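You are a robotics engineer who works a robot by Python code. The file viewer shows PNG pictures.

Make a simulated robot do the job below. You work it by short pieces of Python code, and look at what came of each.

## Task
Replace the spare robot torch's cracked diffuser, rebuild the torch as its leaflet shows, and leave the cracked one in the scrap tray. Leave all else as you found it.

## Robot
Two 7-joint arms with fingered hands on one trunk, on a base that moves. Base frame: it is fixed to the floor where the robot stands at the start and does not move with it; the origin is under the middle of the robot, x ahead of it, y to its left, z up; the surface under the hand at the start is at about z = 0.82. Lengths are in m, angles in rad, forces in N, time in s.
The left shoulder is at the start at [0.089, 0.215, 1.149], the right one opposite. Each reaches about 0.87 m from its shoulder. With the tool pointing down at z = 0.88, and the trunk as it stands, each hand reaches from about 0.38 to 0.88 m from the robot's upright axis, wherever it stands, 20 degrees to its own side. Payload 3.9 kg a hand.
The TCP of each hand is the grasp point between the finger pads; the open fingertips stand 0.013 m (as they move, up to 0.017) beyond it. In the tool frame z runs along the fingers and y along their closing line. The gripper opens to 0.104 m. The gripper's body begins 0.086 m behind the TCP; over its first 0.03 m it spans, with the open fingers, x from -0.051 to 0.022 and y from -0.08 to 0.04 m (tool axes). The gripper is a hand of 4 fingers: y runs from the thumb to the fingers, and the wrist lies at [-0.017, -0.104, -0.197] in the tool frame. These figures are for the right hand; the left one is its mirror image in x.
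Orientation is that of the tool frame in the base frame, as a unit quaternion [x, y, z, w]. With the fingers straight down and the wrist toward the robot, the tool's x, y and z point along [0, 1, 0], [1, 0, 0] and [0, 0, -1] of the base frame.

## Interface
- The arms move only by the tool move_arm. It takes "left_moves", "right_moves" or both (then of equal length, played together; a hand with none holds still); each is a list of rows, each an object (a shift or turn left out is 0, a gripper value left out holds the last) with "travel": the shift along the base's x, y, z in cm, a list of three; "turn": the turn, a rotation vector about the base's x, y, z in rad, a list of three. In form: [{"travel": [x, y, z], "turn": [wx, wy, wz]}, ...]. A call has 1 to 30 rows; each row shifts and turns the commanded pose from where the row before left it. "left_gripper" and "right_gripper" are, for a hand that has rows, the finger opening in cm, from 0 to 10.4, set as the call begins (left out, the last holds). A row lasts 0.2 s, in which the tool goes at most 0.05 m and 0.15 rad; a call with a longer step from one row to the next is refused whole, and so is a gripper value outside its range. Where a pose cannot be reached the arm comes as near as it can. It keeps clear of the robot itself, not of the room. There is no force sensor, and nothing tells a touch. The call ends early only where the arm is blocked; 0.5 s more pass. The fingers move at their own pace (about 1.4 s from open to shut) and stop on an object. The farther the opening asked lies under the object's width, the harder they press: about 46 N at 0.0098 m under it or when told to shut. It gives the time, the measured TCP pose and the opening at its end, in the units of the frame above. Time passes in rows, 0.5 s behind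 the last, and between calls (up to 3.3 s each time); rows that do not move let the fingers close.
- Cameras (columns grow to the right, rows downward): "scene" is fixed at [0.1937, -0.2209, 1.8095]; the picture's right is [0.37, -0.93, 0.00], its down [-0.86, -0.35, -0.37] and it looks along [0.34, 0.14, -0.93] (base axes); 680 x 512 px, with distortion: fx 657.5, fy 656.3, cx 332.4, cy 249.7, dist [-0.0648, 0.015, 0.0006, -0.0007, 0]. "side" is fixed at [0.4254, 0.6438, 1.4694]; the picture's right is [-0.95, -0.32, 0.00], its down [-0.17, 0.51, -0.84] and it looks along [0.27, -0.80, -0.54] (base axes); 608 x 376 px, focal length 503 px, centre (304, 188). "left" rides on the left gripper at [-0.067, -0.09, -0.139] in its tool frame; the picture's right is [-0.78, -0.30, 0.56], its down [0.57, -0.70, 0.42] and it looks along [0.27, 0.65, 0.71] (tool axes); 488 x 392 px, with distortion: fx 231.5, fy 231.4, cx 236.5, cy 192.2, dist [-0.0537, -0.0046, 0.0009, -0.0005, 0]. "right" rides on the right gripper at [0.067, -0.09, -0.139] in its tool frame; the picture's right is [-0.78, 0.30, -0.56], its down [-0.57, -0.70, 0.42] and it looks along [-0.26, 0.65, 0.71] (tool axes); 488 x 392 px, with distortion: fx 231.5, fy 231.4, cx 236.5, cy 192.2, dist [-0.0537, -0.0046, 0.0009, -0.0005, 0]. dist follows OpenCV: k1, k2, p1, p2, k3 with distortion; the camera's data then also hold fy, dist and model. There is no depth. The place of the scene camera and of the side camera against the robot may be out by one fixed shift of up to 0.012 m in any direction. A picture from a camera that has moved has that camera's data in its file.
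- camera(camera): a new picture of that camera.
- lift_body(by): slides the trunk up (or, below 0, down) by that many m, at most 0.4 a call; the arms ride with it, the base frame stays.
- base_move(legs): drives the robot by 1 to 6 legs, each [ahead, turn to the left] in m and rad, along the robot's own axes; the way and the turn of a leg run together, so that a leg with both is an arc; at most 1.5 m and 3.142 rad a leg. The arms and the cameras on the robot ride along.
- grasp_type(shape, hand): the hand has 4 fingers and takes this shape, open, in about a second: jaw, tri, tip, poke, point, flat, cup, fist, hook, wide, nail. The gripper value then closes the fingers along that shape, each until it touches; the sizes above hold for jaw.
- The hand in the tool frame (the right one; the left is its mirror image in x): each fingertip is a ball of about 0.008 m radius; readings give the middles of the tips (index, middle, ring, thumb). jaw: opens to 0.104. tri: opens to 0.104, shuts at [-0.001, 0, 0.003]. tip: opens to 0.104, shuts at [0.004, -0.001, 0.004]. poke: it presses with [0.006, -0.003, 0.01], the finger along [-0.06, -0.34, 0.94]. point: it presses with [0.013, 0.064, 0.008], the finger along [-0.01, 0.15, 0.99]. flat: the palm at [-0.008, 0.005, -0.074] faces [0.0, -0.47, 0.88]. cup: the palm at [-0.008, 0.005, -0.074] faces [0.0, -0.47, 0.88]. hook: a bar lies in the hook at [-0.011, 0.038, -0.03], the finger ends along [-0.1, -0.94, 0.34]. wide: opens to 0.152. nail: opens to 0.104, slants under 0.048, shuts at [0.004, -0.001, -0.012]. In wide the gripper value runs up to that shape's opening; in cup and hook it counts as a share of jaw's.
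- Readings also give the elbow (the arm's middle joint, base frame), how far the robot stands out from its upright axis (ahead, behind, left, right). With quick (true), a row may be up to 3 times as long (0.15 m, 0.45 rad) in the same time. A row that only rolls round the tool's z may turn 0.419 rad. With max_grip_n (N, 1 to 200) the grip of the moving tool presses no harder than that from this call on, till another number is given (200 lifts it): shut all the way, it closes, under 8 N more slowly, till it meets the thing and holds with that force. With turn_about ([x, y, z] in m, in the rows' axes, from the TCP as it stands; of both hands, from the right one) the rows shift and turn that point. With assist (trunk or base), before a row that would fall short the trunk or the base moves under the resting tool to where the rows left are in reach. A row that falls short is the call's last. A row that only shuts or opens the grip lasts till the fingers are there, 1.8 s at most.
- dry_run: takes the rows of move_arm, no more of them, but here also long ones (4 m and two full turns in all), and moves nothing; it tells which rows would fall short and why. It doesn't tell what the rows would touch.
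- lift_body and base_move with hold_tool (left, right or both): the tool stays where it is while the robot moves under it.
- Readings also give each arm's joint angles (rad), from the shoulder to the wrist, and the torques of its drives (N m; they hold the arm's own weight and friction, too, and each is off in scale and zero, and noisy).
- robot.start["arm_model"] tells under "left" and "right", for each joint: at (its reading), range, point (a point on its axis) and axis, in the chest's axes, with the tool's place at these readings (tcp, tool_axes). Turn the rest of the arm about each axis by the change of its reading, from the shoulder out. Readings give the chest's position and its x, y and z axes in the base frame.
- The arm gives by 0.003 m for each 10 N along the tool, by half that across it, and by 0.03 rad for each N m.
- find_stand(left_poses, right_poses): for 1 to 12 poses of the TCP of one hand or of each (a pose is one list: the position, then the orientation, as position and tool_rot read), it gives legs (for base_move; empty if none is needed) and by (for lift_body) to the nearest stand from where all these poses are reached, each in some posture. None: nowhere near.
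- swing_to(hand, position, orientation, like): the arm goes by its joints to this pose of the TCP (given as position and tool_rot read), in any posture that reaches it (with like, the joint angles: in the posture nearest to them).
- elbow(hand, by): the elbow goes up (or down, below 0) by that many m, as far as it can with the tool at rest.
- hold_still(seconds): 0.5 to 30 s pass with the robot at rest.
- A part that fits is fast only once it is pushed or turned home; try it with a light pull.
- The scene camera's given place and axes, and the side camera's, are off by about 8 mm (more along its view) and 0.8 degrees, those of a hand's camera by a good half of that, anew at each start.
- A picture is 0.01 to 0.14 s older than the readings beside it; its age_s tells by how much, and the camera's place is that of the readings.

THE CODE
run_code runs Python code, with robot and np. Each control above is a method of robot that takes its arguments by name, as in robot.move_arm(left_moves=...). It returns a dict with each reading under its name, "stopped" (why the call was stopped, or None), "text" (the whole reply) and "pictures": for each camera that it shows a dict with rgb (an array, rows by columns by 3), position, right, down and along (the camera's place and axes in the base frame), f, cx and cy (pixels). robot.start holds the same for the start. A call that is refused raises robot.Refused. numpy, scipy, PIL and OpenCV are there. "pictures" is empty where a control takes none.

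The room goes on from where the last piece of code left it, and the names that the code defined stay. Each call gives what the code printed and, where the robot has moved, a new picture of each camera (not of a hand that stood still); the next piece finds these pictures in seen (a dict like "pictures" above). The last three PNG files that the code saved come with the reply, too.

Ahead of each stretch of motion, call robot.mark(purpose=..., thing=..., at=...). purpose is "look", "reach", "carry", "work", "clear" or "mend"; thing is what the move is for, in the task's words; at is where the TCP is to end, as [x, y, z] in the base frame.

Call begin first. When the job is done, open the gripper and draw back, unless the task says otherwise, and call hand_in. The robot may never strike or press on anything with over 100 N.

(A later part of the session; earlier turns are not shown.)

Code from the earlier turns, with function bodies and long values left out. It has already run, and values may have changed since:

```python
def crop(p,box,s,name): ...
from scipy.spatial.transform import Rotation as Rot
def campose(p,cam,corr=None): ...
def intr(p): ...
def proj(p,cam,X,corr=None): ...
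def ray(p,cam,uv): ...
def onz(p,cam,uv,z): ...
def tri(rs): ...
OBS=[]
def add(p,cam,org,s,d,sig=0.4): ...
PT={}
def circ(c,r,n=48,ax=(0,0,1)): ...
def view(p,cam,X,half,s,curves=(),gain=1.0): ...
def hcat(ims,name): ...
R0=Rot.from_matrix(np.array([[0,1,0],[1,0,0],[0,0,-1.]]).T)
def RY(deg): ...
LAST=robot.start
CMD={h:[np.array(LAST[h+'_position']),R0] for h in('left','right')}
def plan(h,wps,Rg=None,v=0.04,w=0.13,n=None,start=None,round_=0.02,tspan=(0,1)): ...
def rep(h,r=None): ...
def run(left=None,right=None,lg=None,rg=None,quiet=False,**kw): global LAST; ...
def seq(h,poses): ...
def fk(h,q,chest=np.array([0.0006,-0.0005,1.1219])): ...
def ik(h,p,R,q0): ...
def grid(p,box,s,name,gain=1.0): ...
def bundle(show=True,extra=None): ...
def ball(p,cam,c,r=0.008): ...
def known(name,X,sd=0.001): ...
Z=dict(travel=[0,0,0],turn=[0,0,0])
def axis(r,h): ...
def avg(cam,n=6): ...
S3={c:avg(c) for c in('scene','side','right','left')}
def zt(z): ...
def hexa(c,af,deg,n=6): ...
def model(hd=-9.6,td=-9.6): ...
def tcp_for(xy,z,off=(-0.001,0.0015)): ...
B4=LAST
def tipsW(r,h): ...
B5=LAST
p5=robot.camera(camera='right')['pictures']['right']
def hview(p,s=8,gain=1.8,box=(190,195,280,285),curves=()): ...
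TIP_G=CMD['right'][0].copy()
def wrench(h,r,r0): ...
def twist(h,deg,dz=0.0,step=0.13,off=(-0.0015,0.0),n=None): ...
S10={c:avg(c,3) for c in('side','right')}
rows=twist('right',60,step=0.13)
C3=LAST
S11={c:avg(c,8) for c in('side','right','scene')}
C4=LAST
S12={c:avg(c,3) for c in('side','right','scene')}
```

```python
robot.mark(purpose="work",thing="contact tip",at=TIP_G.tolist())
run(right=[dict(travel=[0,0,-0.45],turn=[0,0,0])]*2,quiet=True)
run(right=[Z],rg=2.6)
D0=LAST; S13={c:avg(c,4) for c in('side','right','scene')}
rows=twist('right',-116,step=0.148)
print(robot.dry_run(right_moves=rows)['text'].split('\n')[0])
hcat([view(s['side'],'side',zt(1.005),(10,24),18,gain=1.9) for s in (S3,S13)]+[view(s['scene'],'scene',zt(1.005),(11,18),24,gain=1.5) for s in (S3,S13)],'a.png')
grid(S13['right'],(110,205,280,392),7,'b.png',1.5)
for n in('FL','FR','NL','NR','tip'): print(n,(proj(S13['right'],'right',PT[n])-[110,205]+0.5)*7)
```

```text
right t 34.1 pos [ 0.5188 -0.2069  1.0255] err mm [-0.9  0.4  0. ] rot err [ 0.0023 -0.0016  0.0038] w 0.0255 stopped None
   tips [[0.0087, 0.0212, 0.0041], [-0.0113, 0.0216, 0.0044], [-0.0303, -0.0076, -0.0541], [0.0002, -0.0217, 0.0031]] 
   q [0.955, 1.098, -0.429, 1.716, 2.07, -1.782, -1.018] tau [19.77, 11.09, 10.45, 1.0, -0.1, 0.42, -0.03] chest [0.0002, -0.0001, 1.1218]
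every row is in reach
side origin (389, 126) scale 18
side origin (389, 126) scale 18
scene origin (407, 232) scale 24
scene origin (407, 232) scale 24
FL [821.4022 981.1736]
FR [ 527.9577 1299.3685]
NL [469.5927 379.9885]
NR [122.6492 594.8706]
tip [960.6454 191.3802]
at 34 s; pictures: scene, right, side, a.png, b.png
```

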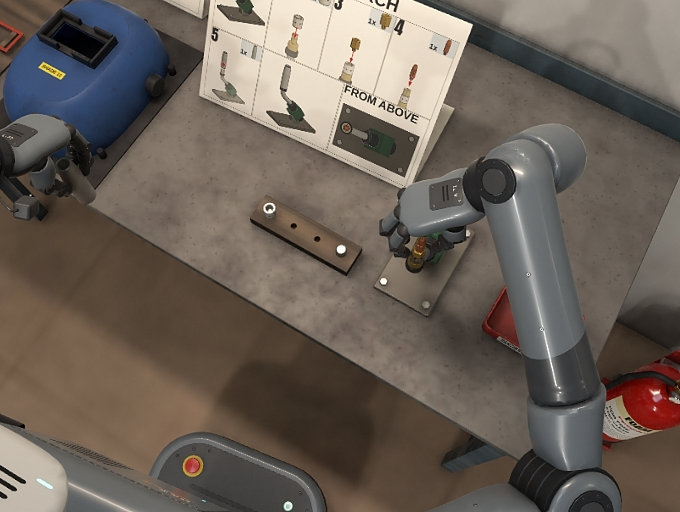

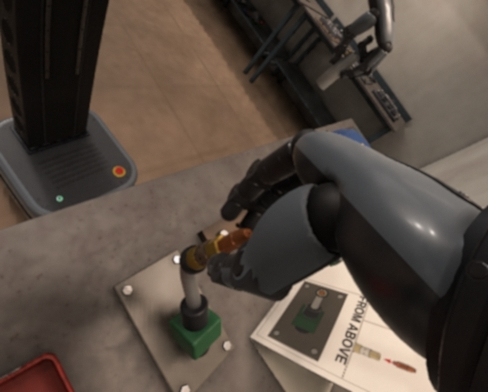

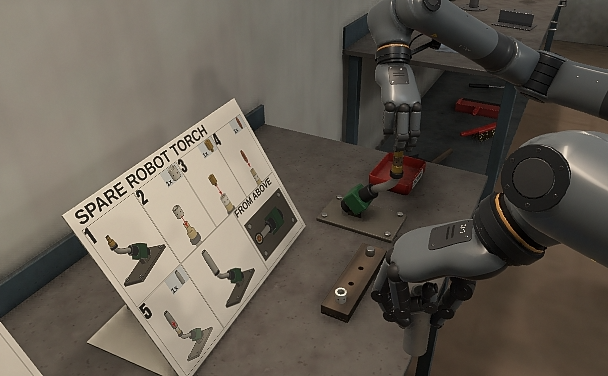

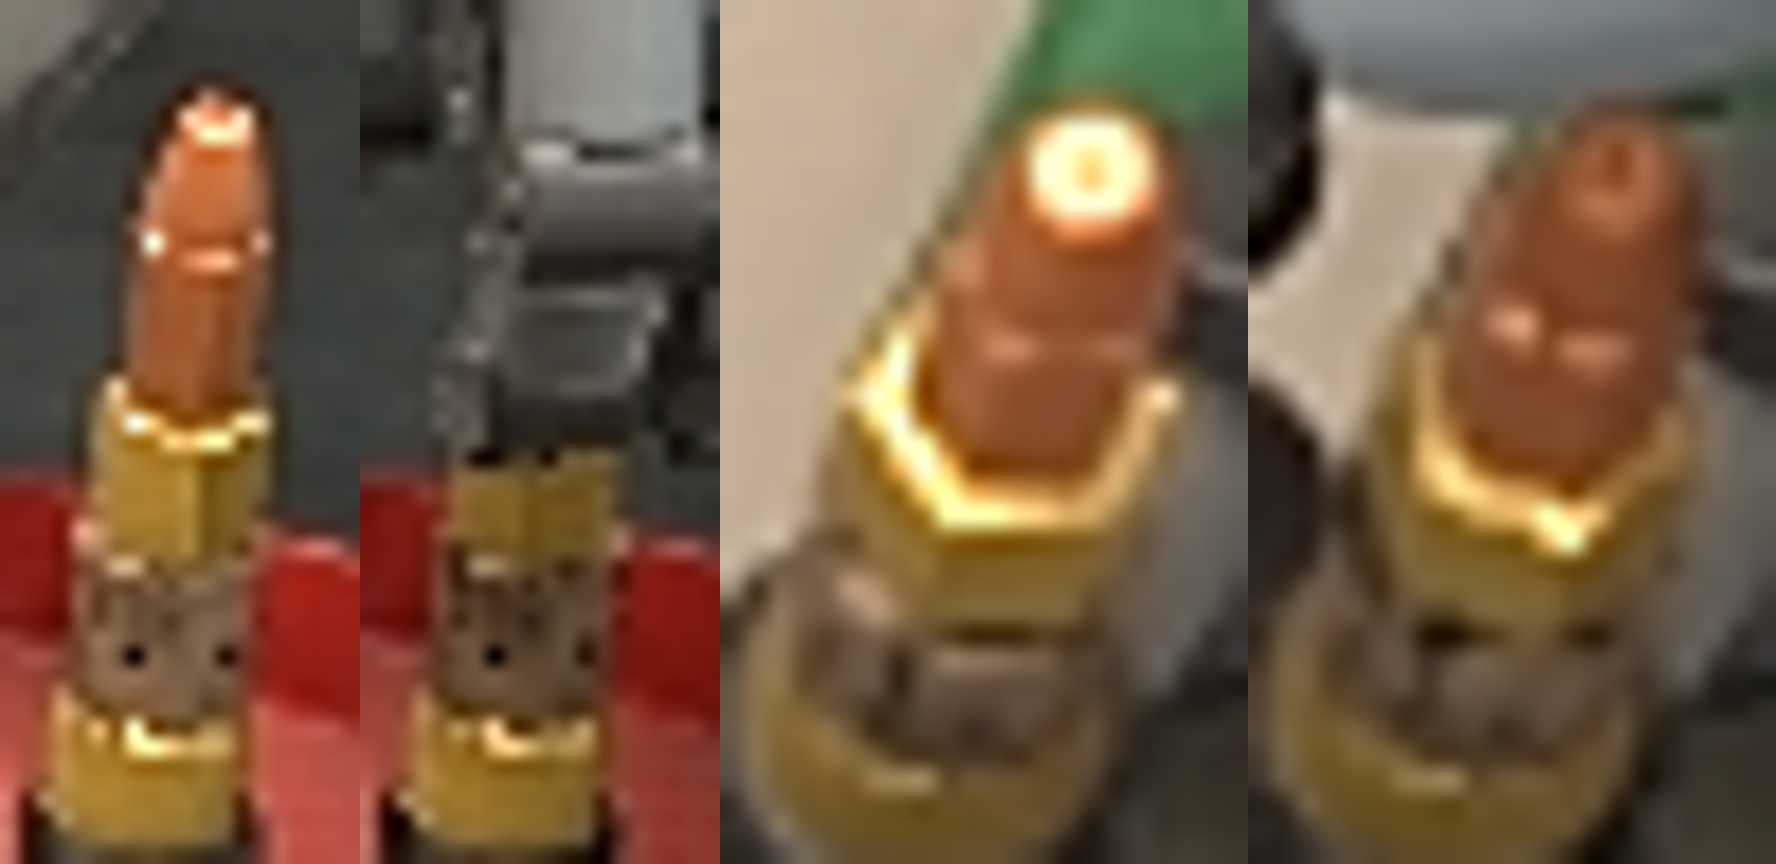

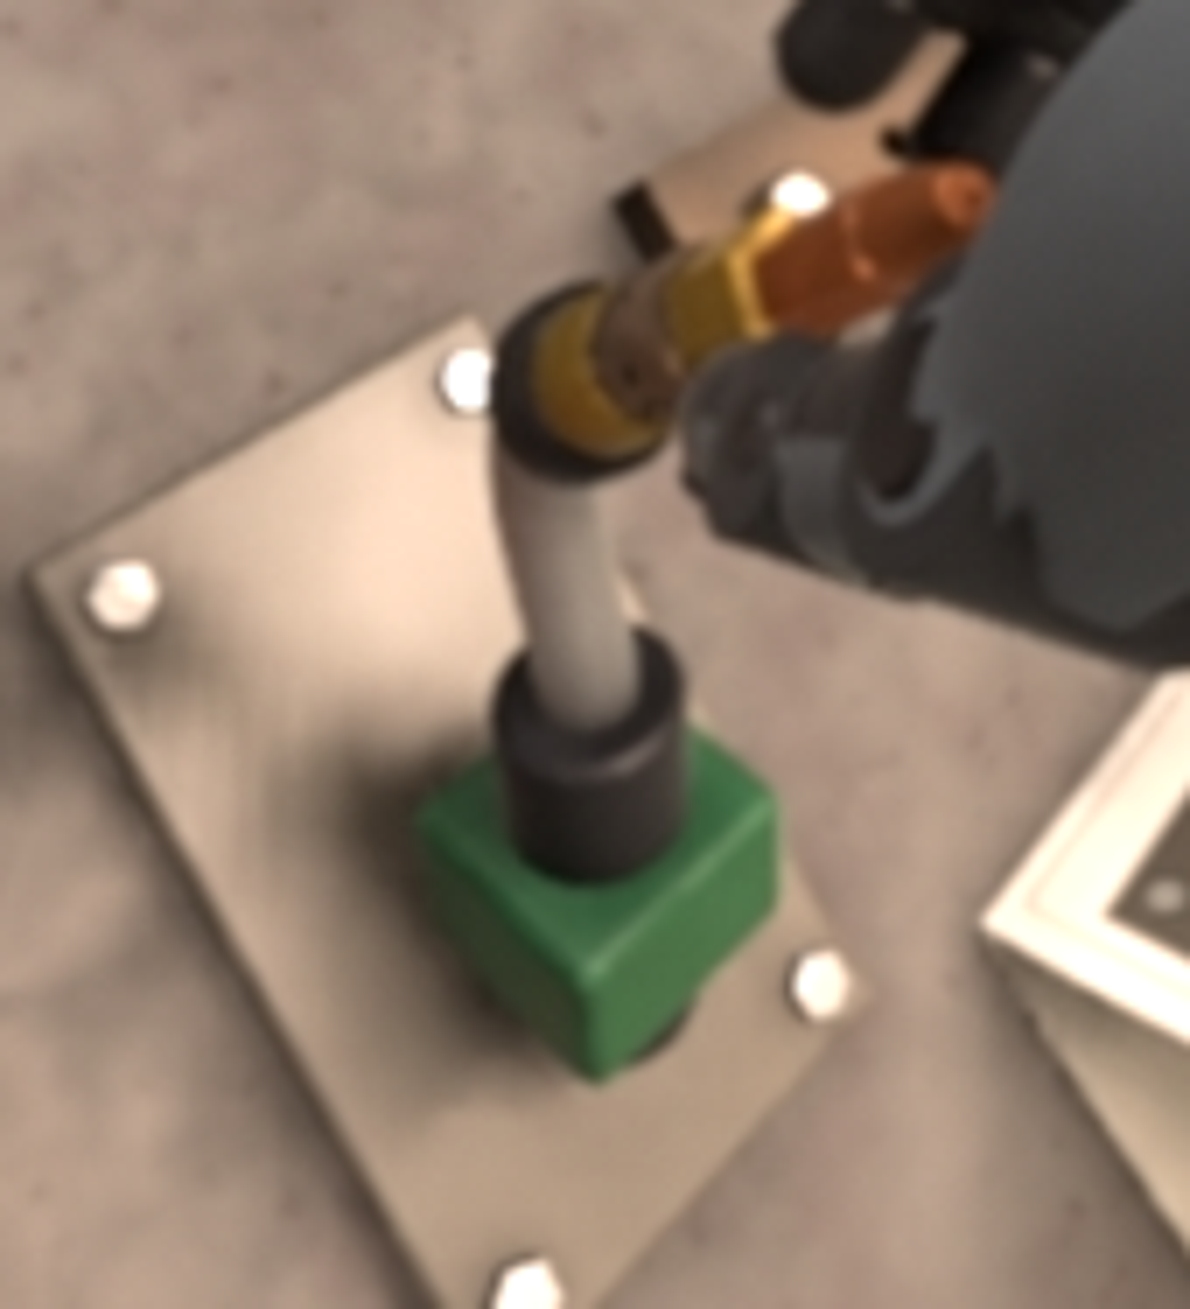

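```python
add(S13['right'],'right',(110,205),7,dict(FL=(820,985),FR=(529,1297),NL=(470,380),NR=(124,595),tip=(963,195),peg=(799,193)),0.3)
add(p5,'right',(190,195),8,dict(tip=(462,291),FL=(187,150),FR=(367,450)),0.3)
bundle()
AX=PT['tip'][:2].copy()
for r in (B4,B5,D0):
    print(Rot.from_quat(r['right_tool_rot']).inv().apply(PT['tip']-r['right_position']))
print(CMD['right'][0], CMD['right'][1].inv().apply(PT['tip']-CMD['right'][0]))
```

```text
cost 52.673388920150515 118
scene [-0.0046  0.0106 -0.0153  0.0051 -0.0016  0.0091]
right [ 0.0051 -0.0006  0.0041 -0.005  -0.0001 -0.0044]
left [ 0.0013  0.      0.0004 -0.0078  0.0052  0.005 ]
side [ 0.0036  0.0034  0.002  -0.0038 -0.0063  0.0081]
FL [ 0.6629 -0.1908  0.8357] [0.0007 0.0006 0.001 ]
FR [ 0.65   -0.2655  0.8358] [0.0007 0.0006 0.001 ]
NL [ 0.5229 -0.1672  0.8358] [0.0005 0.0005 0.001 ]
NR [ 0.5102 -0.242   0.8358] [0.0005 0.0005 0.001 ]
_li1 [ 0.5516 -0.2273  1.0808] [0.0006 0.0006 0.0007]
_lm1 [ 0.56   -0.2082  1.0815] [0.0006 0.0006 0.0007]
_lt1 [ 0.4908 -0.1894  1.082 ] [0.0005 0.0006 0.0007]
_ri1 [ 0.5378 -0.1888  1.0634] [0.0006 0.0006 0.0007]
_rm1 [ 0.5456 -0.2074  1.0638] [0.0008 0.0006 0.0009]
_rt1 [ 0.4965 -0.2139  1.065 ] [0.0006 0.0006 0.0007]
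dif [0.564  0.0453 0.8618] [0.0007 0.0007 0.001 ]
h1 [ 0.5493 -0.0431  0.8425] [0.0006 0.0006 0.001 ]
h2 [0.5569 0.0011 0.8424] [0.0006 0.0007 0.001 ]
noz [ 0.5217 -0.2057  1.0472] [0.0004 0.0004 0.0007]
peg [ 0.5413 -0.0877  0.8563] [0.0005 0.0005 0.001 ]
tip [ 0.522  -0.206   1.0432] [0.0004 0.0004 0.0007]
[-0.0014  0.0024  0.0247]
[-0.0023  0.0007 -0.0186]
[-0.0034 -0.0003 -0.0177]
[ 0.5197 -0.2073  1.0255] [-0.0027  0.0005 -0.0177]
at 34 s; pictures: none, as the robot has not moved
```

```python
OBS[:]=[o for o in OBS if not(o[0] is S13['right'] and o[2]=='peg')]
bundle(False); print(PT['tip'],PT['h1'],PT['h2'],PT['dif'])
AXc=PT['tip'][:2]+[0.0005,-0.0005]
OFF=np.array([-0.0018,0.0005,0])
def pose(xy,yaw,z,off=None): return np.r_[xy[:2],z]-RY(yaw).apply(OFF if off is None else off)
def cyaw(h='right'): return np.degrees((CMD[h][1]*R0.inv()).as_rotvec()[2])
def arc(yaw,z=None,xy=None,step=0.148,off=None):
    xy=AXc if xy is None else xy
    y0=cyaw(); p=CMD['right'][0].copy(); z0=p[2]; z=z0 if z is None else z
    e=p-pose(xy,y0,z0,off); n=max(1,int(np.ceil(abs(np.radians(yaw-y0))/step))); rows=[]
    for i in range(1,n+1):
        u=i/n; q=pose(xy,y0+(yaw-y0)*u,z0+(z-z0)*u,off)+e*(1-u)
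        rows.append(dict(travel=((q-p)*100).tolist(),turn=[0,0,np.radians(yaw-y0)/n])); p=q
    return rows
run(right=arc(-3.6,1.0255))
D1=LAST; p14=avg('right',3)
run(right=[Z],rg=0,max_grip_n=20)
D2=LAST
run(right=arc(114,1.027))
D3=LAST; wrench('right',D3,D0)
S15={c:avg(c,4) for c in('side','right','scene')}
hcat([hview(p14,box=(175,205,265,295)),hview(S15['right'],box=(175,205,265,295))],'a.png')
hcat([view(s['side'],'side',zt(1.005),(10,24),18,gain=1.9) for s in (S13,S15)]+[view(s['scene'],'scene',zt(1.005),(11,18),24,gain=1.5) for s in (S13,S15)],'b.png')
```

```text
[ 0.5219 -0.2057  1.0434] [ 0.5496 -0.0428  0.8418] [0.5573 0.0015 0.8417] [0.5644 0.0457 0.861 ]
right t 37.4 pos [ 0.5224 -0.2044  1.0266] err mm [0.4 0.  1.1] rot err [ 0.0014 -0.0015 -0.0008] w 0.0255 stopped None
   tips [[0.0087, 0.0212, 0.0041], [-0.0113, 0.0216, 0.0044], [-0.0303, -0.0076, -0.0541], [0.0002, -0.0217, 0.0031]] 
   q [0.874, 1.433, -0.613, 2.377, 1.127, -1.475, 1.201] tau [15.22, 8.85, 10.16, -1.95, -1.05, 0.36, -0.04] chest [0.0005, 0.0006, 1.1212]
right t 39.1 pos [ 0.5205 -0.2037  1.0263] err mm [-1.5  0.7  0.8] rot err [-0.0013  0.0043  0.002 ] w 0.0018 stopped None
   tips [[0.007, 0.0074, 0.0043], [-0.0113, 0.0089, 0.0026], [-0.0299, -0.0069, -0.0592], [0.0, -0.0097, 0.003]] 
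   q [0.874, 1.433, -0.613, 2.379, 1.129, -1.473, 1.199] tau [15.61, 10.34, 10.82, -2.99, -1.41, 0.33, 0.0] chest [0.0, 0.0008, 1.1212]
right t 42.3 pos [ 0.5199 -0.2085  1.0267] err mm [-1.  -1.1 -0.3] rot err [ 0.0047 -0.0031  0.0002] w 0.0009 stopped None
   tips [[0.007, 0.0074, 0.0043], [-0.0113, 0.0094, 0.0038], [-0.0293, -0.005, -0.0625], [0.0, -0.0097, 0.003]] 
   q [0.988, 1.093, -0.454, 1.686, 2.093, -1.815, -1.07] tau [22.51, 9.19, 11.02, 0.82, 0.01, 0.75, -0.05] chest [0.001, 0.0001, 1.121]
force by hand on thing [0.9 1.1 2.2] dtau [ 2.74 -1.9   0.57 -0.18  0.11  0.33 -0.02]
side origin (388, 126) scale 18
side origin (388, 126) scale 18
scene origin (408, 232) scale 24
scene origin (408, 232) scale 24
at 42 s; pictures: scene, right, side, a.png, b.png
```

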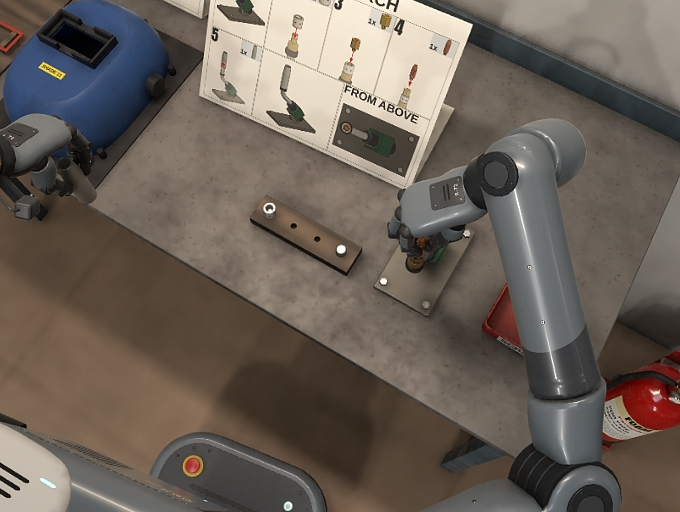

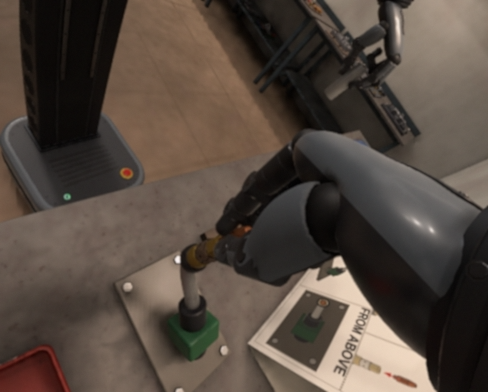

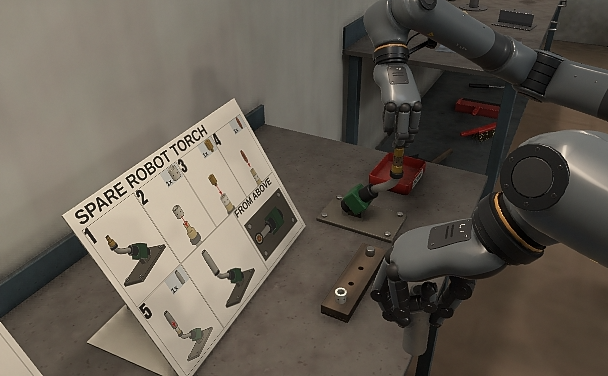

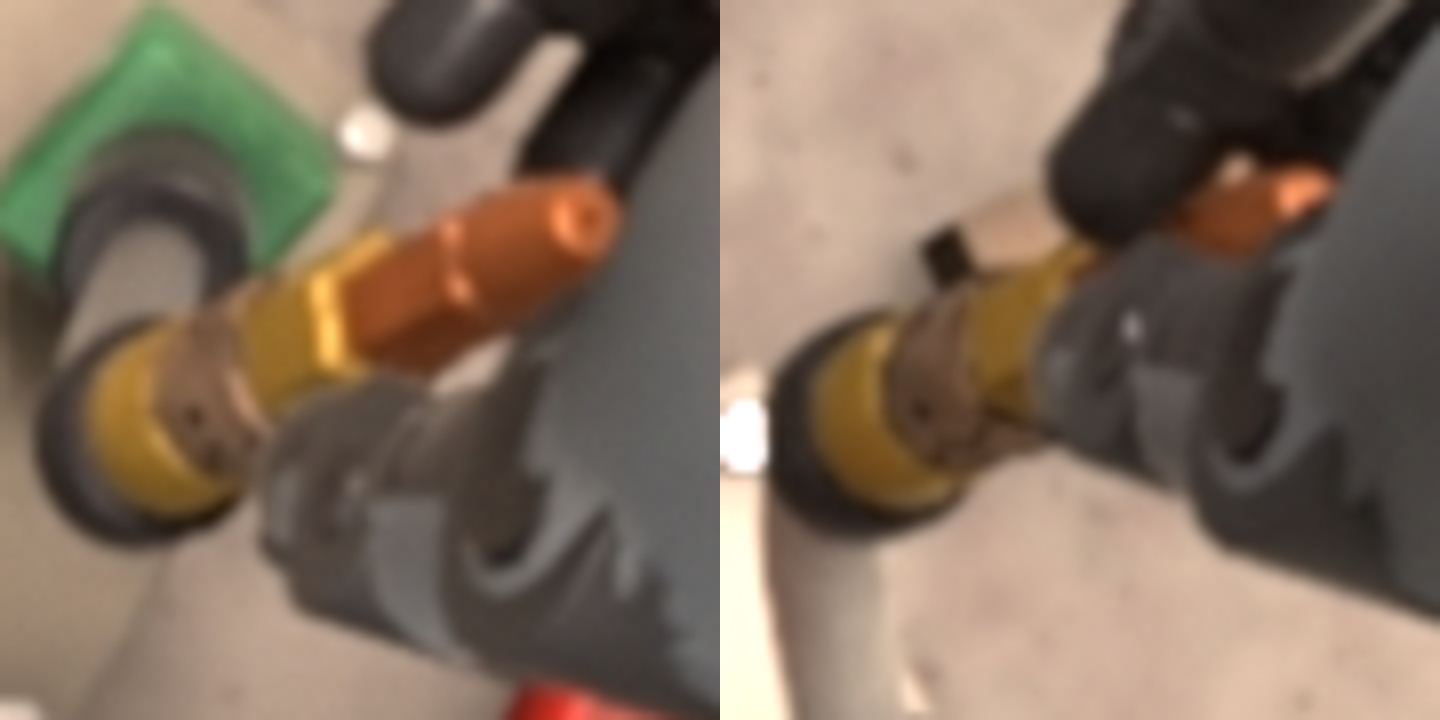

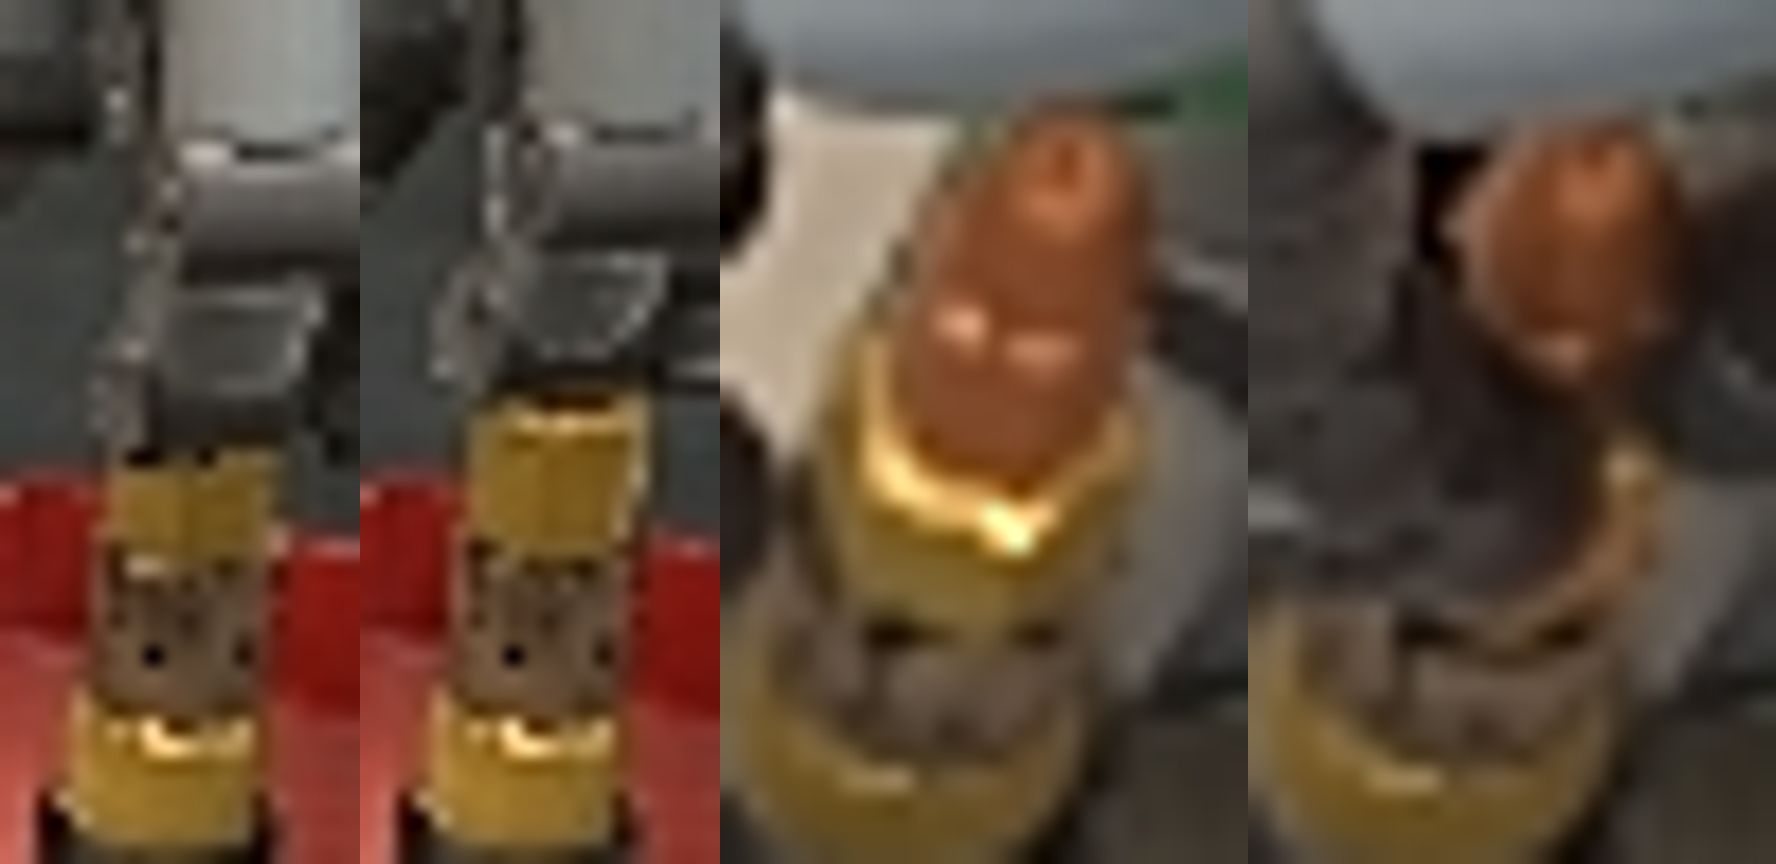

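```python
def dz(mm,n=1): return [dict(travel=[0,0,mm/10/n],turn=[0,0,0])]*n
run(right=dz(3,2))
D4=LAST; wrench('right',D4,D0)
S16={c:avg(c,4) for c in('side','right','scene')}
hcat([hview(S15['right'],box=(175,205,265,295)),hview(S16['right'],box=(175,205,265,295))],'a.png')
hcat([view(s['side'],'side',zt(1.005),(10,24),18,gain=1.9) for s in (S15,S16)]+[view(s['scene'],'scene',zt(1.005),(11,18),24,gain=1.5) for s in (S15,S16)],'b.png')
```

```text
right t 42.8 pos [ 0.5199 -0.2086  1.0271] err mm [-1.  -1.2 -2.9] rot err [ 0.      0.     -0.0017] w 0.001 stopped None
   tips [[0.007, 0.0074, 0.0043], [-0.0113, 0.0094, 0.0038], [-0.0293, -0.005, -0.0625], [0.0, -0.0097, 0.003]] 
   q [0.99, 1.091, -0.454, 1.684, 2.091, -1.819, -1.065] tau [26.49, 9.92, 13.45, 0.93, 0.22, 0.91, 0.06] chest [0.0014, -0.0013, 1.1207]
force by hand on thing [1.  0.3 9.9] dtau [ 6.72 -1.17  3.   -0.07  0.32  0.49  0.09]
side origin (388, 126) scale 18
side origin (388, 126) scale 18
scene origin (408, 232) scale 24
scene origin (408, 232) scale 24
at 43 s; pictures: scene, side, a.png, b.png
```

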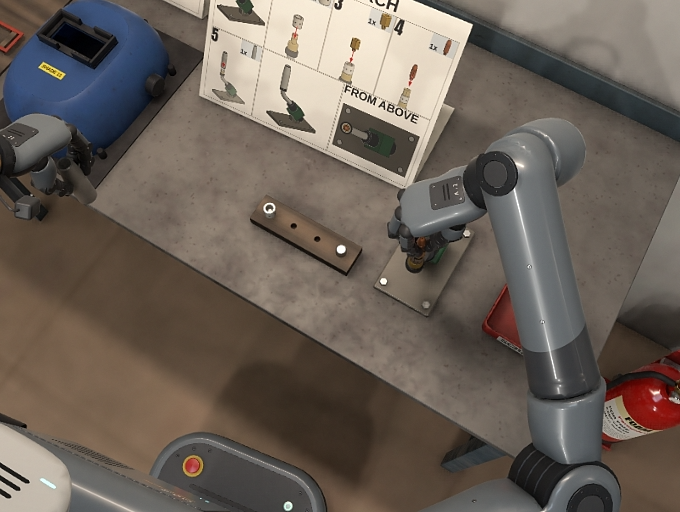

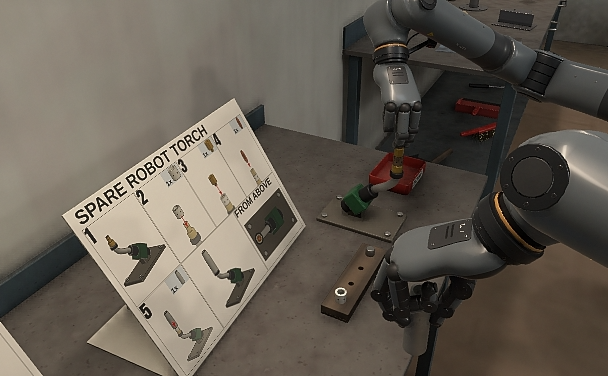

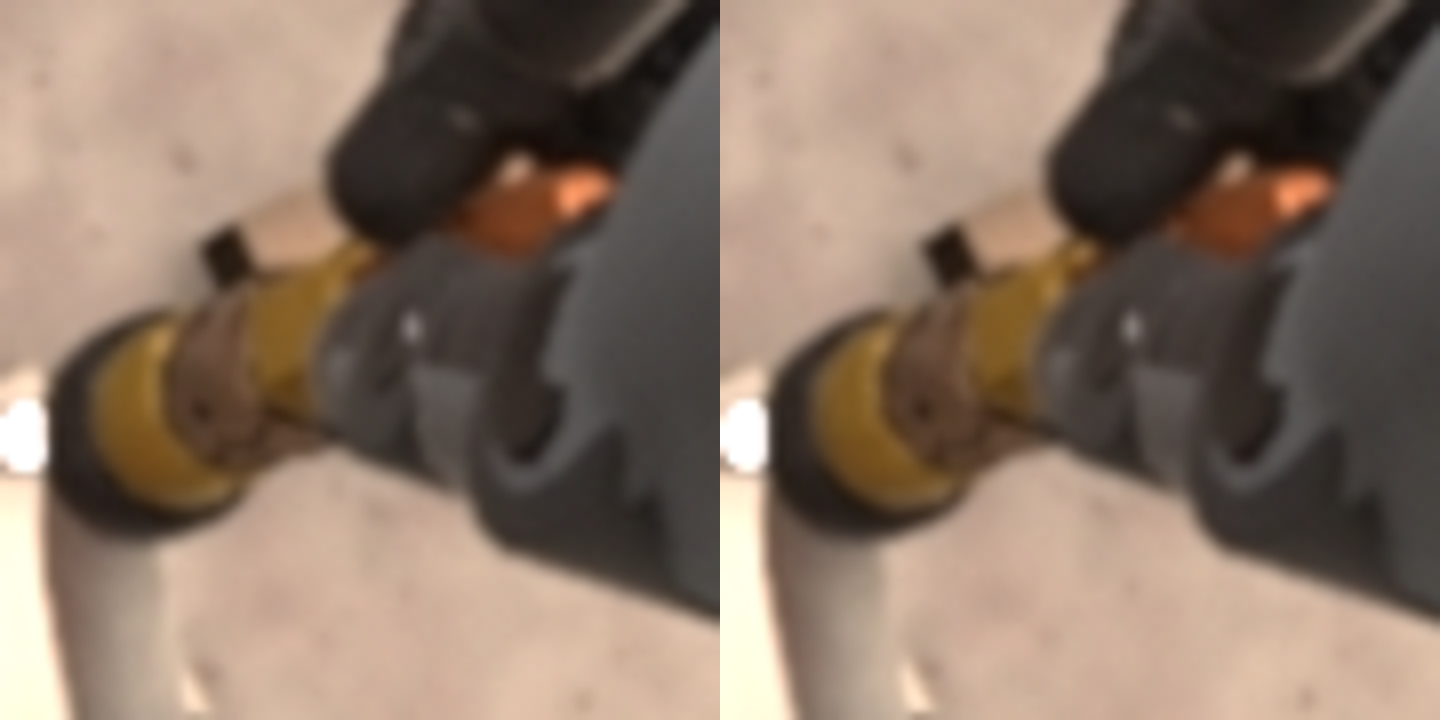

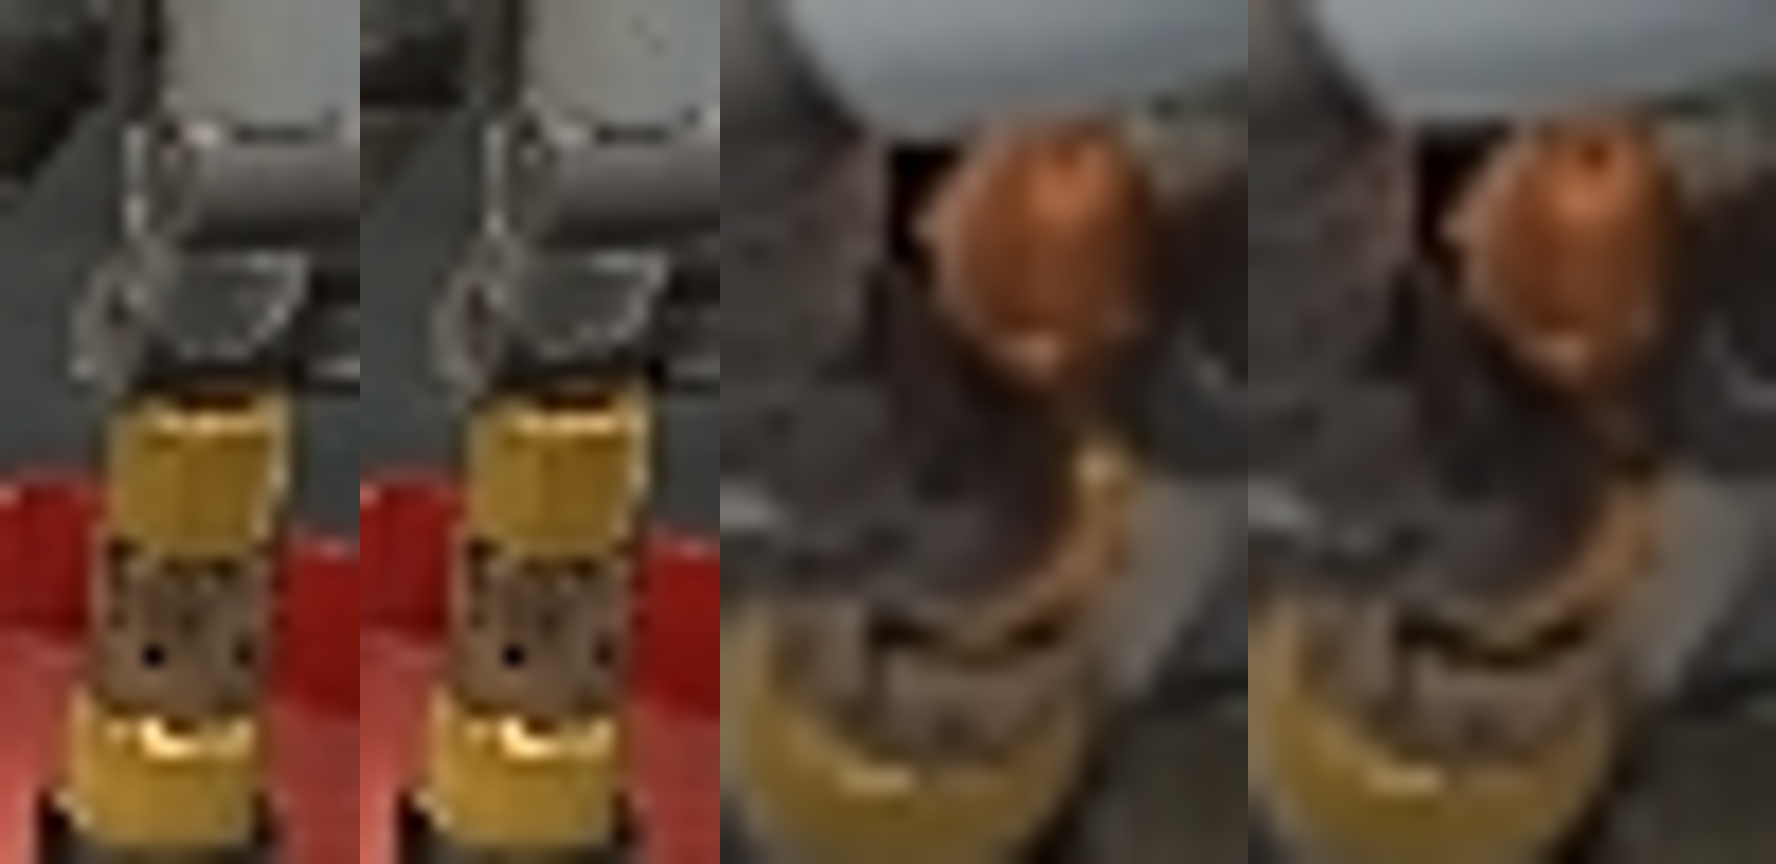

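```python
for d in (0.12,0.18,0.24):
    print('trunk +',d)
    q=np.array(LAST['left_joint angles'])
    for p,y in [((0.43,0.25,1.06),0),((0.47,0.03,1.12),-15),((0.521,-0.205,1.12),-25),((0.521,-0.205,1.015),-25)]:
        q=ik('left',np.array(p)-[0,0,d],RY(y),q); print('  L',q.round(2),(fk('left',q)[2][3]+[0,0,d]).round(2))
    q=np.array(LAST['right_joint angles'])
    q=ik('right',np.array([0.521,-0.205,1.01-d]),RY(114),q)
    for y in (140,110,80,50,20,-10,-40,-55):
        q=ik('right',np.array([0.521,-0.205,1.01-d]),RY(y),q); print('  R',y,q.round(2),(fk('right',q)[2][3]+[0,0,d]).round(2))
    for p,y in [((0.55,-0.043,0.855),20),((0.564,0.045,0.86),20),((0.54,-0.4,0.85),20)]:
        q=ik('right',np.array(p)-[0,0,d],RY(y),q); print('  R',p,q.round(2),(fk('right',q)[2][3]+[0,0,d]).round(2))
```

```text
trunk + 0.12
  L [ 1.1   1.99 -1.09  2.39 -1.8   0.88 -2.23] [0.09 0.49 1.35]
  L [ 1.52  1.16 -1.15  2.11 -1.87  1.31 -2.05] [0.3  0.41 1.32]
  L [ 1.72  0.37 -1.22  1.35 -1.94  1.26 -2.19] [0.38 0.19 1.31]
  L [ 1.59  0.31 -1.34  1.36 -2.09  1.14 -2.09] [0.38 0.19 1.27]
  R 140 [ 0.9   0.92 -0.65  1.57  1.92 -1.9  -1.59] [ 0.29 -0.41  1.17]
  R 110 [ 0.75  1.05 -0.55  1.75  1.9  -1.59 -1.18] [ 0.25 -0.44  1.16]
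  R 80 [ 0.57  1.19 -0.46  1.97  1.75 -1.27 -0.69] [ 0.21 -0.47  1.17]
  R 50 [ 0.39  1.24 -0.4   2.18  1.35 -1.09 -0.04] [ 0.17 -0.49  1.16]
  R 20 [ 0.31  1.14 -0.42  2.31  0.85 -1.23  0.62] [ 0.16 -0.48  1.13]
  R -10 [ 0.39  1.   -0.56  2.32  0.51 -1.58  1.16] [ 0.19 -0.45  1.1 ]
  R -40 [ 0.51  0.8  -0.66  2.22  0.34 -1.99  1.57] [ 0.23 -0.4   1.07]
  R -55 [ 0.56  0.69 -0.68  2.13  0.29 -2.17  1.75] [ 0.25 -0.38  1.06]
  R (0.55, -0.043, 0.855) [ 0.58  0.69 -1.05  1.88  0.33 -1.09  0.92] [ 0.24 -0.37  1.06]
  R (0.564, 0.045, 0.86) [ 0.71  0.45 -1.11  1.68  0.3  -1.16  0.98] [ 0.28 -0.3   1.05]
  R (0.54, -0.4, 0.85) [ 0.51  1.54 -1.1   1.84  1.17 -0.35  0.32] [ 0.15 -0.5   1.23]
trunk + 0.18
  L [ 1.    1.89 -1.15  2.39 -2.05  0.84 -2.07] [0.11 0.5  1.39]
  L [ 1.38  1.11 -1.17  2.13 -2.04  1.27 -2.  ] [0.31 0.41 1.35]
  L [ 1.58  0.33 -1.22  1.37 -2.09  1.24 -2.15] [0.38 0.19 1.33]
  L [ 1.45  0.26 -1.34  1.32 -2.23  1.1  -2.08] [0.38 0.19 1.28]
  R 140 [ 0.85  0.89 -0.72  1.53  1.84 -1.82 -1.68] [ 0.29 -0.4   1.21]
  R 110 [ 0.69  1.01 -0.61  1.7   1.83 -1.52 -1.26] [ 0.25 -0.44  1.2 ]
  R 80 [ 0.5   1.13 -0.52  1.93  1.66 -1.2  -0.76] [ 0.2  -0.47  1.2 ]
  R 50 [ 0.3   1.13 -0.45  2.13  1.22 -1.04 -0.1 ] [ 0.16 -0.47  1.18]
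  R 20 [ 0.2   0.98 -0.45  2.23  0.67 -1.19  0.54] [ 0.15 -0.45  1.14]
  R -10 [ 0.23  0.81 -0.55  2.23  0.28 -1.52  1.04] [ 0.16 -0.42  1.1 ]
  R -40 [ 0.33  0.61 -0.63  2.11  0.06 -1.88  1.42] [ 0.19 -0.37  1.08]
  R -55 [ 0.38  0.51 -0.63  2.02 -0.01 -2.05  1.59] [ 0.21 -0.34  1.07]
  R (0.55, -0.043, 0.855) [ 0.45  0.56 -1.    1.71  0.21 -1.    0.83] [ 0.22 -0.35  1.08]
  R (0.564, 0.045, 0.86) [ 0.57  0.33 -1.06  1.51  0.17 -1.05  0.89] [ 0.25 -0.28  1.08]
  R (0.54, -0.4, 0.85) [ 0.79  1.44 -1.62  1.65  0.71 -0.08  0.82] [ 0.19 -0.49  1.28]
trunk + 0.24
  L [ 0.87  1.76 -1.18  2.34 -2.29  0.82 -1.94] [0.14 0.5  1.42]
  L [ 1.23  1.05 -1.18  2.13 -2.22  1.24 -1.97] [0.31 0.41 1.36]
  L [ 1.44  0.28 -1.21  1.36 -2.24  1.21 -2.15] [0.38 0.19 1.34]
  L [ 1.3   0.19 -1.33  1.25 -2.38  1.06 -2.1 ] [0.37 0.18 1.29]
  R 140 [ 0.81  0.83 -0.79  1.45  1.77 -1.74 -1.77] [ 0.29 -0.39  1.25]
  R 110 [ 0.65  0.95 -0.68  1.63  1.76 -1.45 -1.35] [ 0.25 -0.43  1.24]
  R 80 [ 0.46  1.06 -0.59  1.85  1.59 -1.13 -0.83] [ 0.2  -0.46  1.24]
  R 50 [ 0.24  1.02 -0.49  2.04  1.11 -0.99 -0.18] [ 0.15 -0.46  1.21]
  R 20 [ 0.1   0.82 -0.46  2.13  0.53 -1.13  0.43] [ 0.13 -0.42  1.16]
  R -10 [ 0.1   0.62 -0.52  2.1   0.09 -1.4   0.91] [ 0.13 -0.38  1.12]
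  R -40 [ 0.18  0.43 -0.57  1.98 -0.17 -1.72  1.3 ] [ 0.15 -0.33  1.1 ]
  R -55 [ 0.23  0.33 -0.56  1.88 -0.26 -1.87  1.48] [ 0.17 -0.3   1.1 ]
  R (0.55, -0.043, 0.855) [ 0.35  0.43 -0.94  1.52  0.11 -0.87  0.75] [ 0.19 -0.31  1.11]
  R (0.564, 0.045, 0.86) [ 0.48  0.21 -1.    1.3   0.05 -0.9   0.83] [ 0.23 -0.25  1.11]
  R (0.54, -0.4, 0.85) [ 0.65  1.27 -1.54  1.42  0.44 -0.    1.02] [ 0.2  -0.48  1.29]
at 43 s; pictures: none, as the robot has not moved
```

```python
robot.mark(purpose="reach",thing="tip holder",at=pose(AXc,-40,1.0105).tolist())
run(right=dz(-2),rg=3.1)
r=robot.lift_body(by=0.18,hold_tool='both'); LAST=r; rep('right'); rep('left'); print(r['stopped'])
S17={c:avg(c,4) for c in('side','right','scene')}
hcat([view(s['side'],'side',zt(1.005),(10,24),18,gain=1.9) for s in (S13,S17)]+[view(s['scene'],'scene',zt(1.005),(11,18),24,gain=1.5) for s in (S13,S17)],'b.png')
rows=arc(-40,1.0105); print(robot.dry_run(right_moves=rows)['text'].split('\n')[0])
```

```text
right t 43.6 pos [ 0.5207 -0.2071  1.0284] err mm [-0.2  0.3  0.4] rot err [-0.0015 -0.0024  0.0002] w 0.0078 stopped None
   tips [[0.0082, 0.0096, 0.0038], [-0.0116, 0.0123, 0.004], [-0.0293, -0.005, -0.0625], [0.0, -0.0145, 0.0026]] 
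   q [0.983, 1.091, -0.459, 1.689, 2.084, -1.808, -1.073] tau [21.23, 9.62, 10.65, 0.78, -0.06, 0.41, 0.03] chest [-0.0001, 0.0002, 1.1264]
right t 47.1 pos [ 0.5202 -0.2082  1.0265] err mm [-0.7 -0.8 -1.5] rot err [-0.002  -0.0004  0.0002] w 0.0324 stopped None
   tips [[0.0092, 0.0224, 0.004], [-0.0108, 0.0225, 0.0039], [-0.0293, -0.0066, -0.0532], [0.0002, -0.0233, 0.0022]] 
   q [0.726, 1.016, -0.607, 1.695, 1.857, -1.578, -1.299] tau [19.89, 11.54, 11.0, 2.77, -0.06, 0.26, 0.04] chest [-0.0001, 0.0008, 1.3031]
left t 47.1 pos [0.4286 0.2501 1.0599] err mm [-1.4  0.1 -0.1] rot err [-0.0042  0.0014  0.0028] w 0.0151 stopped None
   tips [[-0.0086, 0.0174, 0.0036], [0.0114, 0.0149, 0.0046], [0.0302, -0.0044, -0.0635], [-0.0005, -0.0152, 0.002]] 
   q [0.923, 1.888, -1.077, 2.382, -2.044, 0.838, -2.073] tau [7.57, 7.55, 7.78, -0.77, 0.36, -0.41, 0.13] chest [-0.0001, 0.0008, 1.3031]
None
side origin (388, 126) scale 18
side origin (388, 126) scale 18
scene origin (408, 232) scale 24
scene origin (408, 232) scale 24
every row is in reach
at 47 s; pictures: scene, right, side, b.png
```

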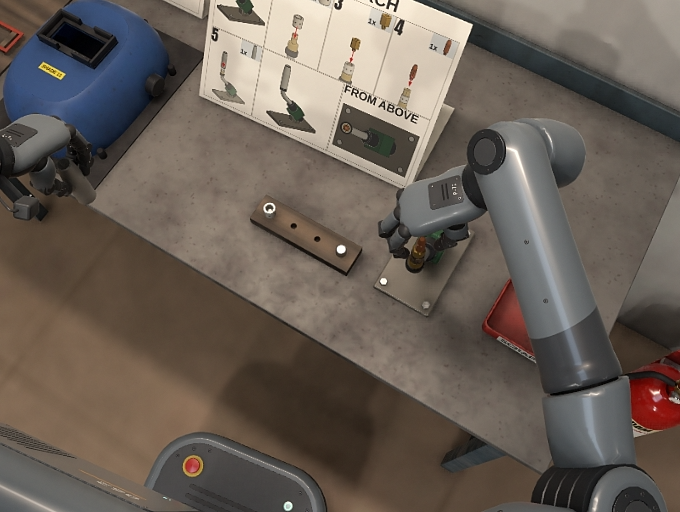

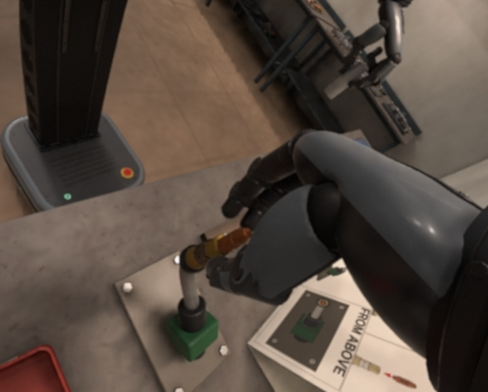

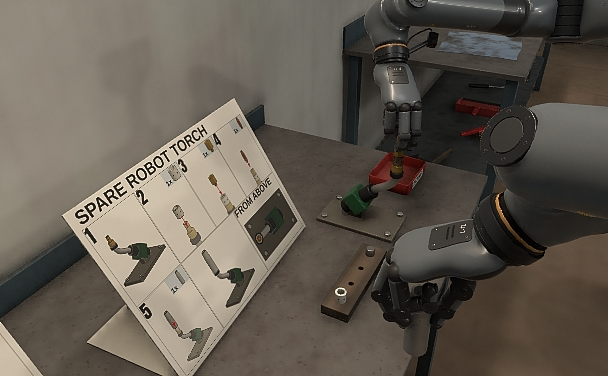

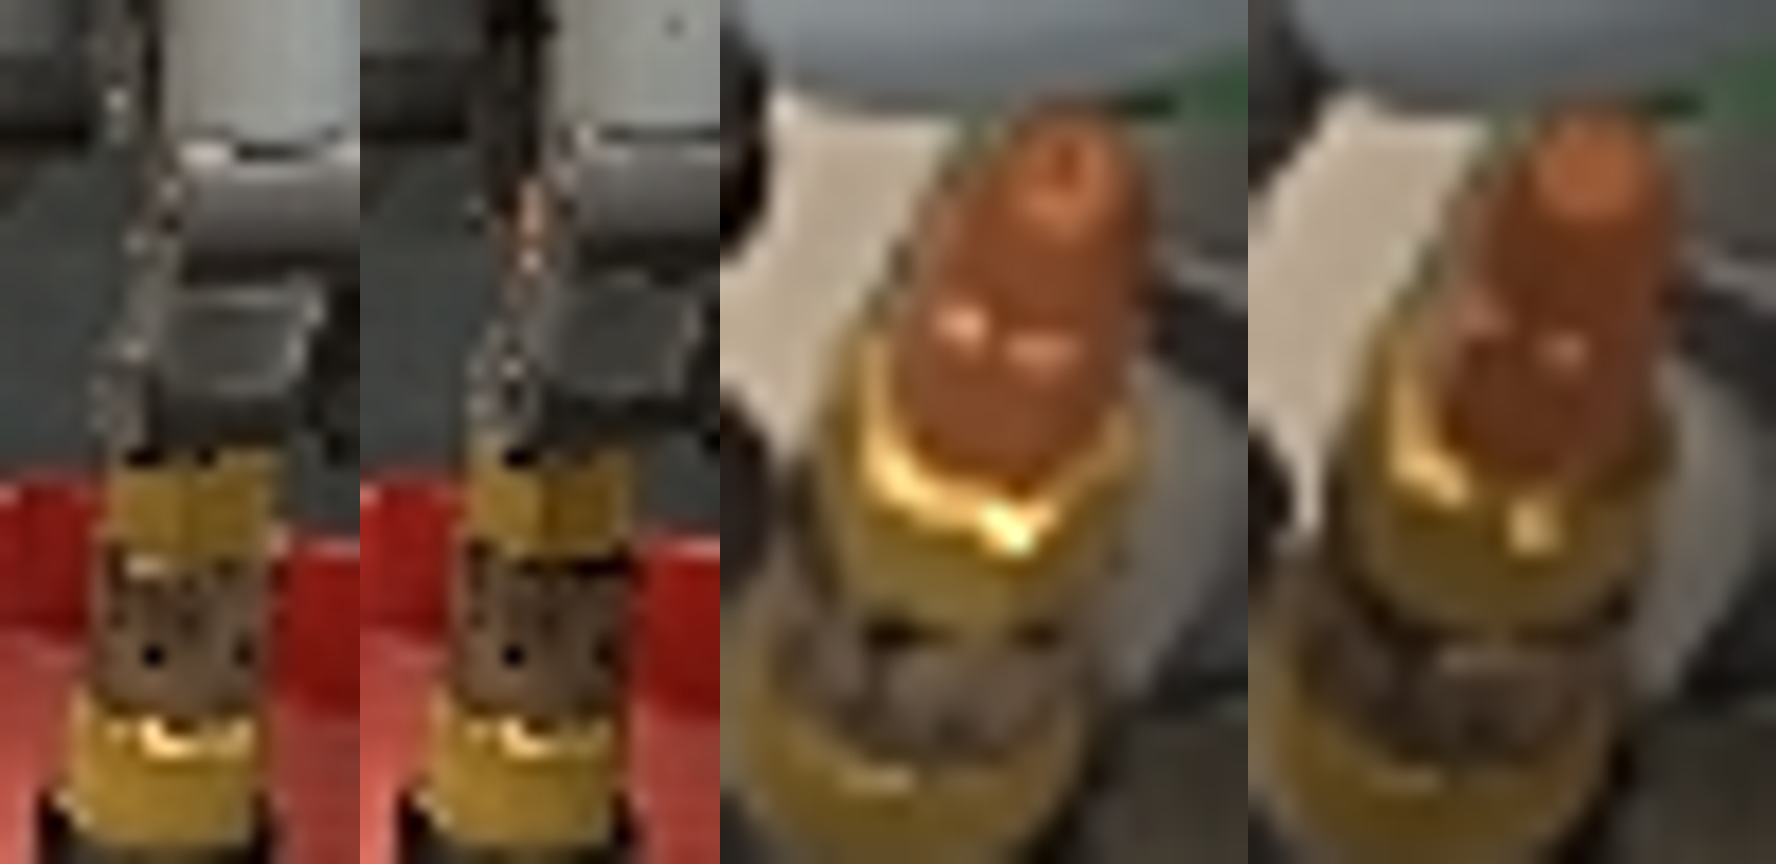

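```python
run(right=arc(-40,1.0112))
E0=LAST; p18=avg('right',3)
run(right=[Z],rg=0,max_grip_n=20)
E1=LAST; axis(LAST,'right'); p19=avg('right',3); s19=avg('side',3)
hcat([hview(p18,box=(180,190,280,290),s=7),hview(p19,box=(180,190,280,290),s=7)],'a.png')
hcat([view(s19,'side',zt(1.015),(25,32),14,gain=1.9)],'b.png')
print(robot.dry_run(right_moves=arc(138,1.0142))['text'].split('\n')[0])
```

```text
right t 51.5 pos [ 0.5215 -0.2033  1.0095] err mm [-1.6  1.2 -1.7] rot err [-0.0008  0.0018 -0.0062] w 0.0324 stopped None
   tips [[0.0092, 0.0224, 0.004], [-0.0108, 0.0225, 0.0039], [-0.0293, -0.0066, -0.0532], [0.0002, -0.0233, 0.0022]] 
   q [0.443, 0.796, -0.752, 2.145, 0.244, -1.859, 1.613] tau [15.2, 6.07, 9.18, 4.74, -0.98, 0.16, 0.0] chest [0.0002, -0.0003, 1.3008]
right t 53.0 pos [ 0.5237 -0.2044  1.0107] err mm [ 0.6  0.1 -0.5] rot err [ 0.      0.     -0.0035] w 0.0093 stopped None
   tips [[0.0086, 0.0102, 0.004], [-0.0105, 0.0112, 0.0041], [-0.03, -0.0067, -0.0561], [-0.0006, -0.0145, 0.0024]] 
   q [0.443, 0.798, -0.752, 2.145, 0.246, -1.857, 1.611] tau [14.63, 5.41, 8.31, 5.44, -0.84, 0.08, -0.02] chest [0.0005, -0.0008, 1.3013]
axis in tool [-0.0015 -0.0001  0.0035] dia 0.0129 base [ 0.5226 -0.2055  1.0072]
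side origin (374, 114) scale 14
every row is in reach
at 53 s; pictures: scene, right, side, a.png, b.png
```

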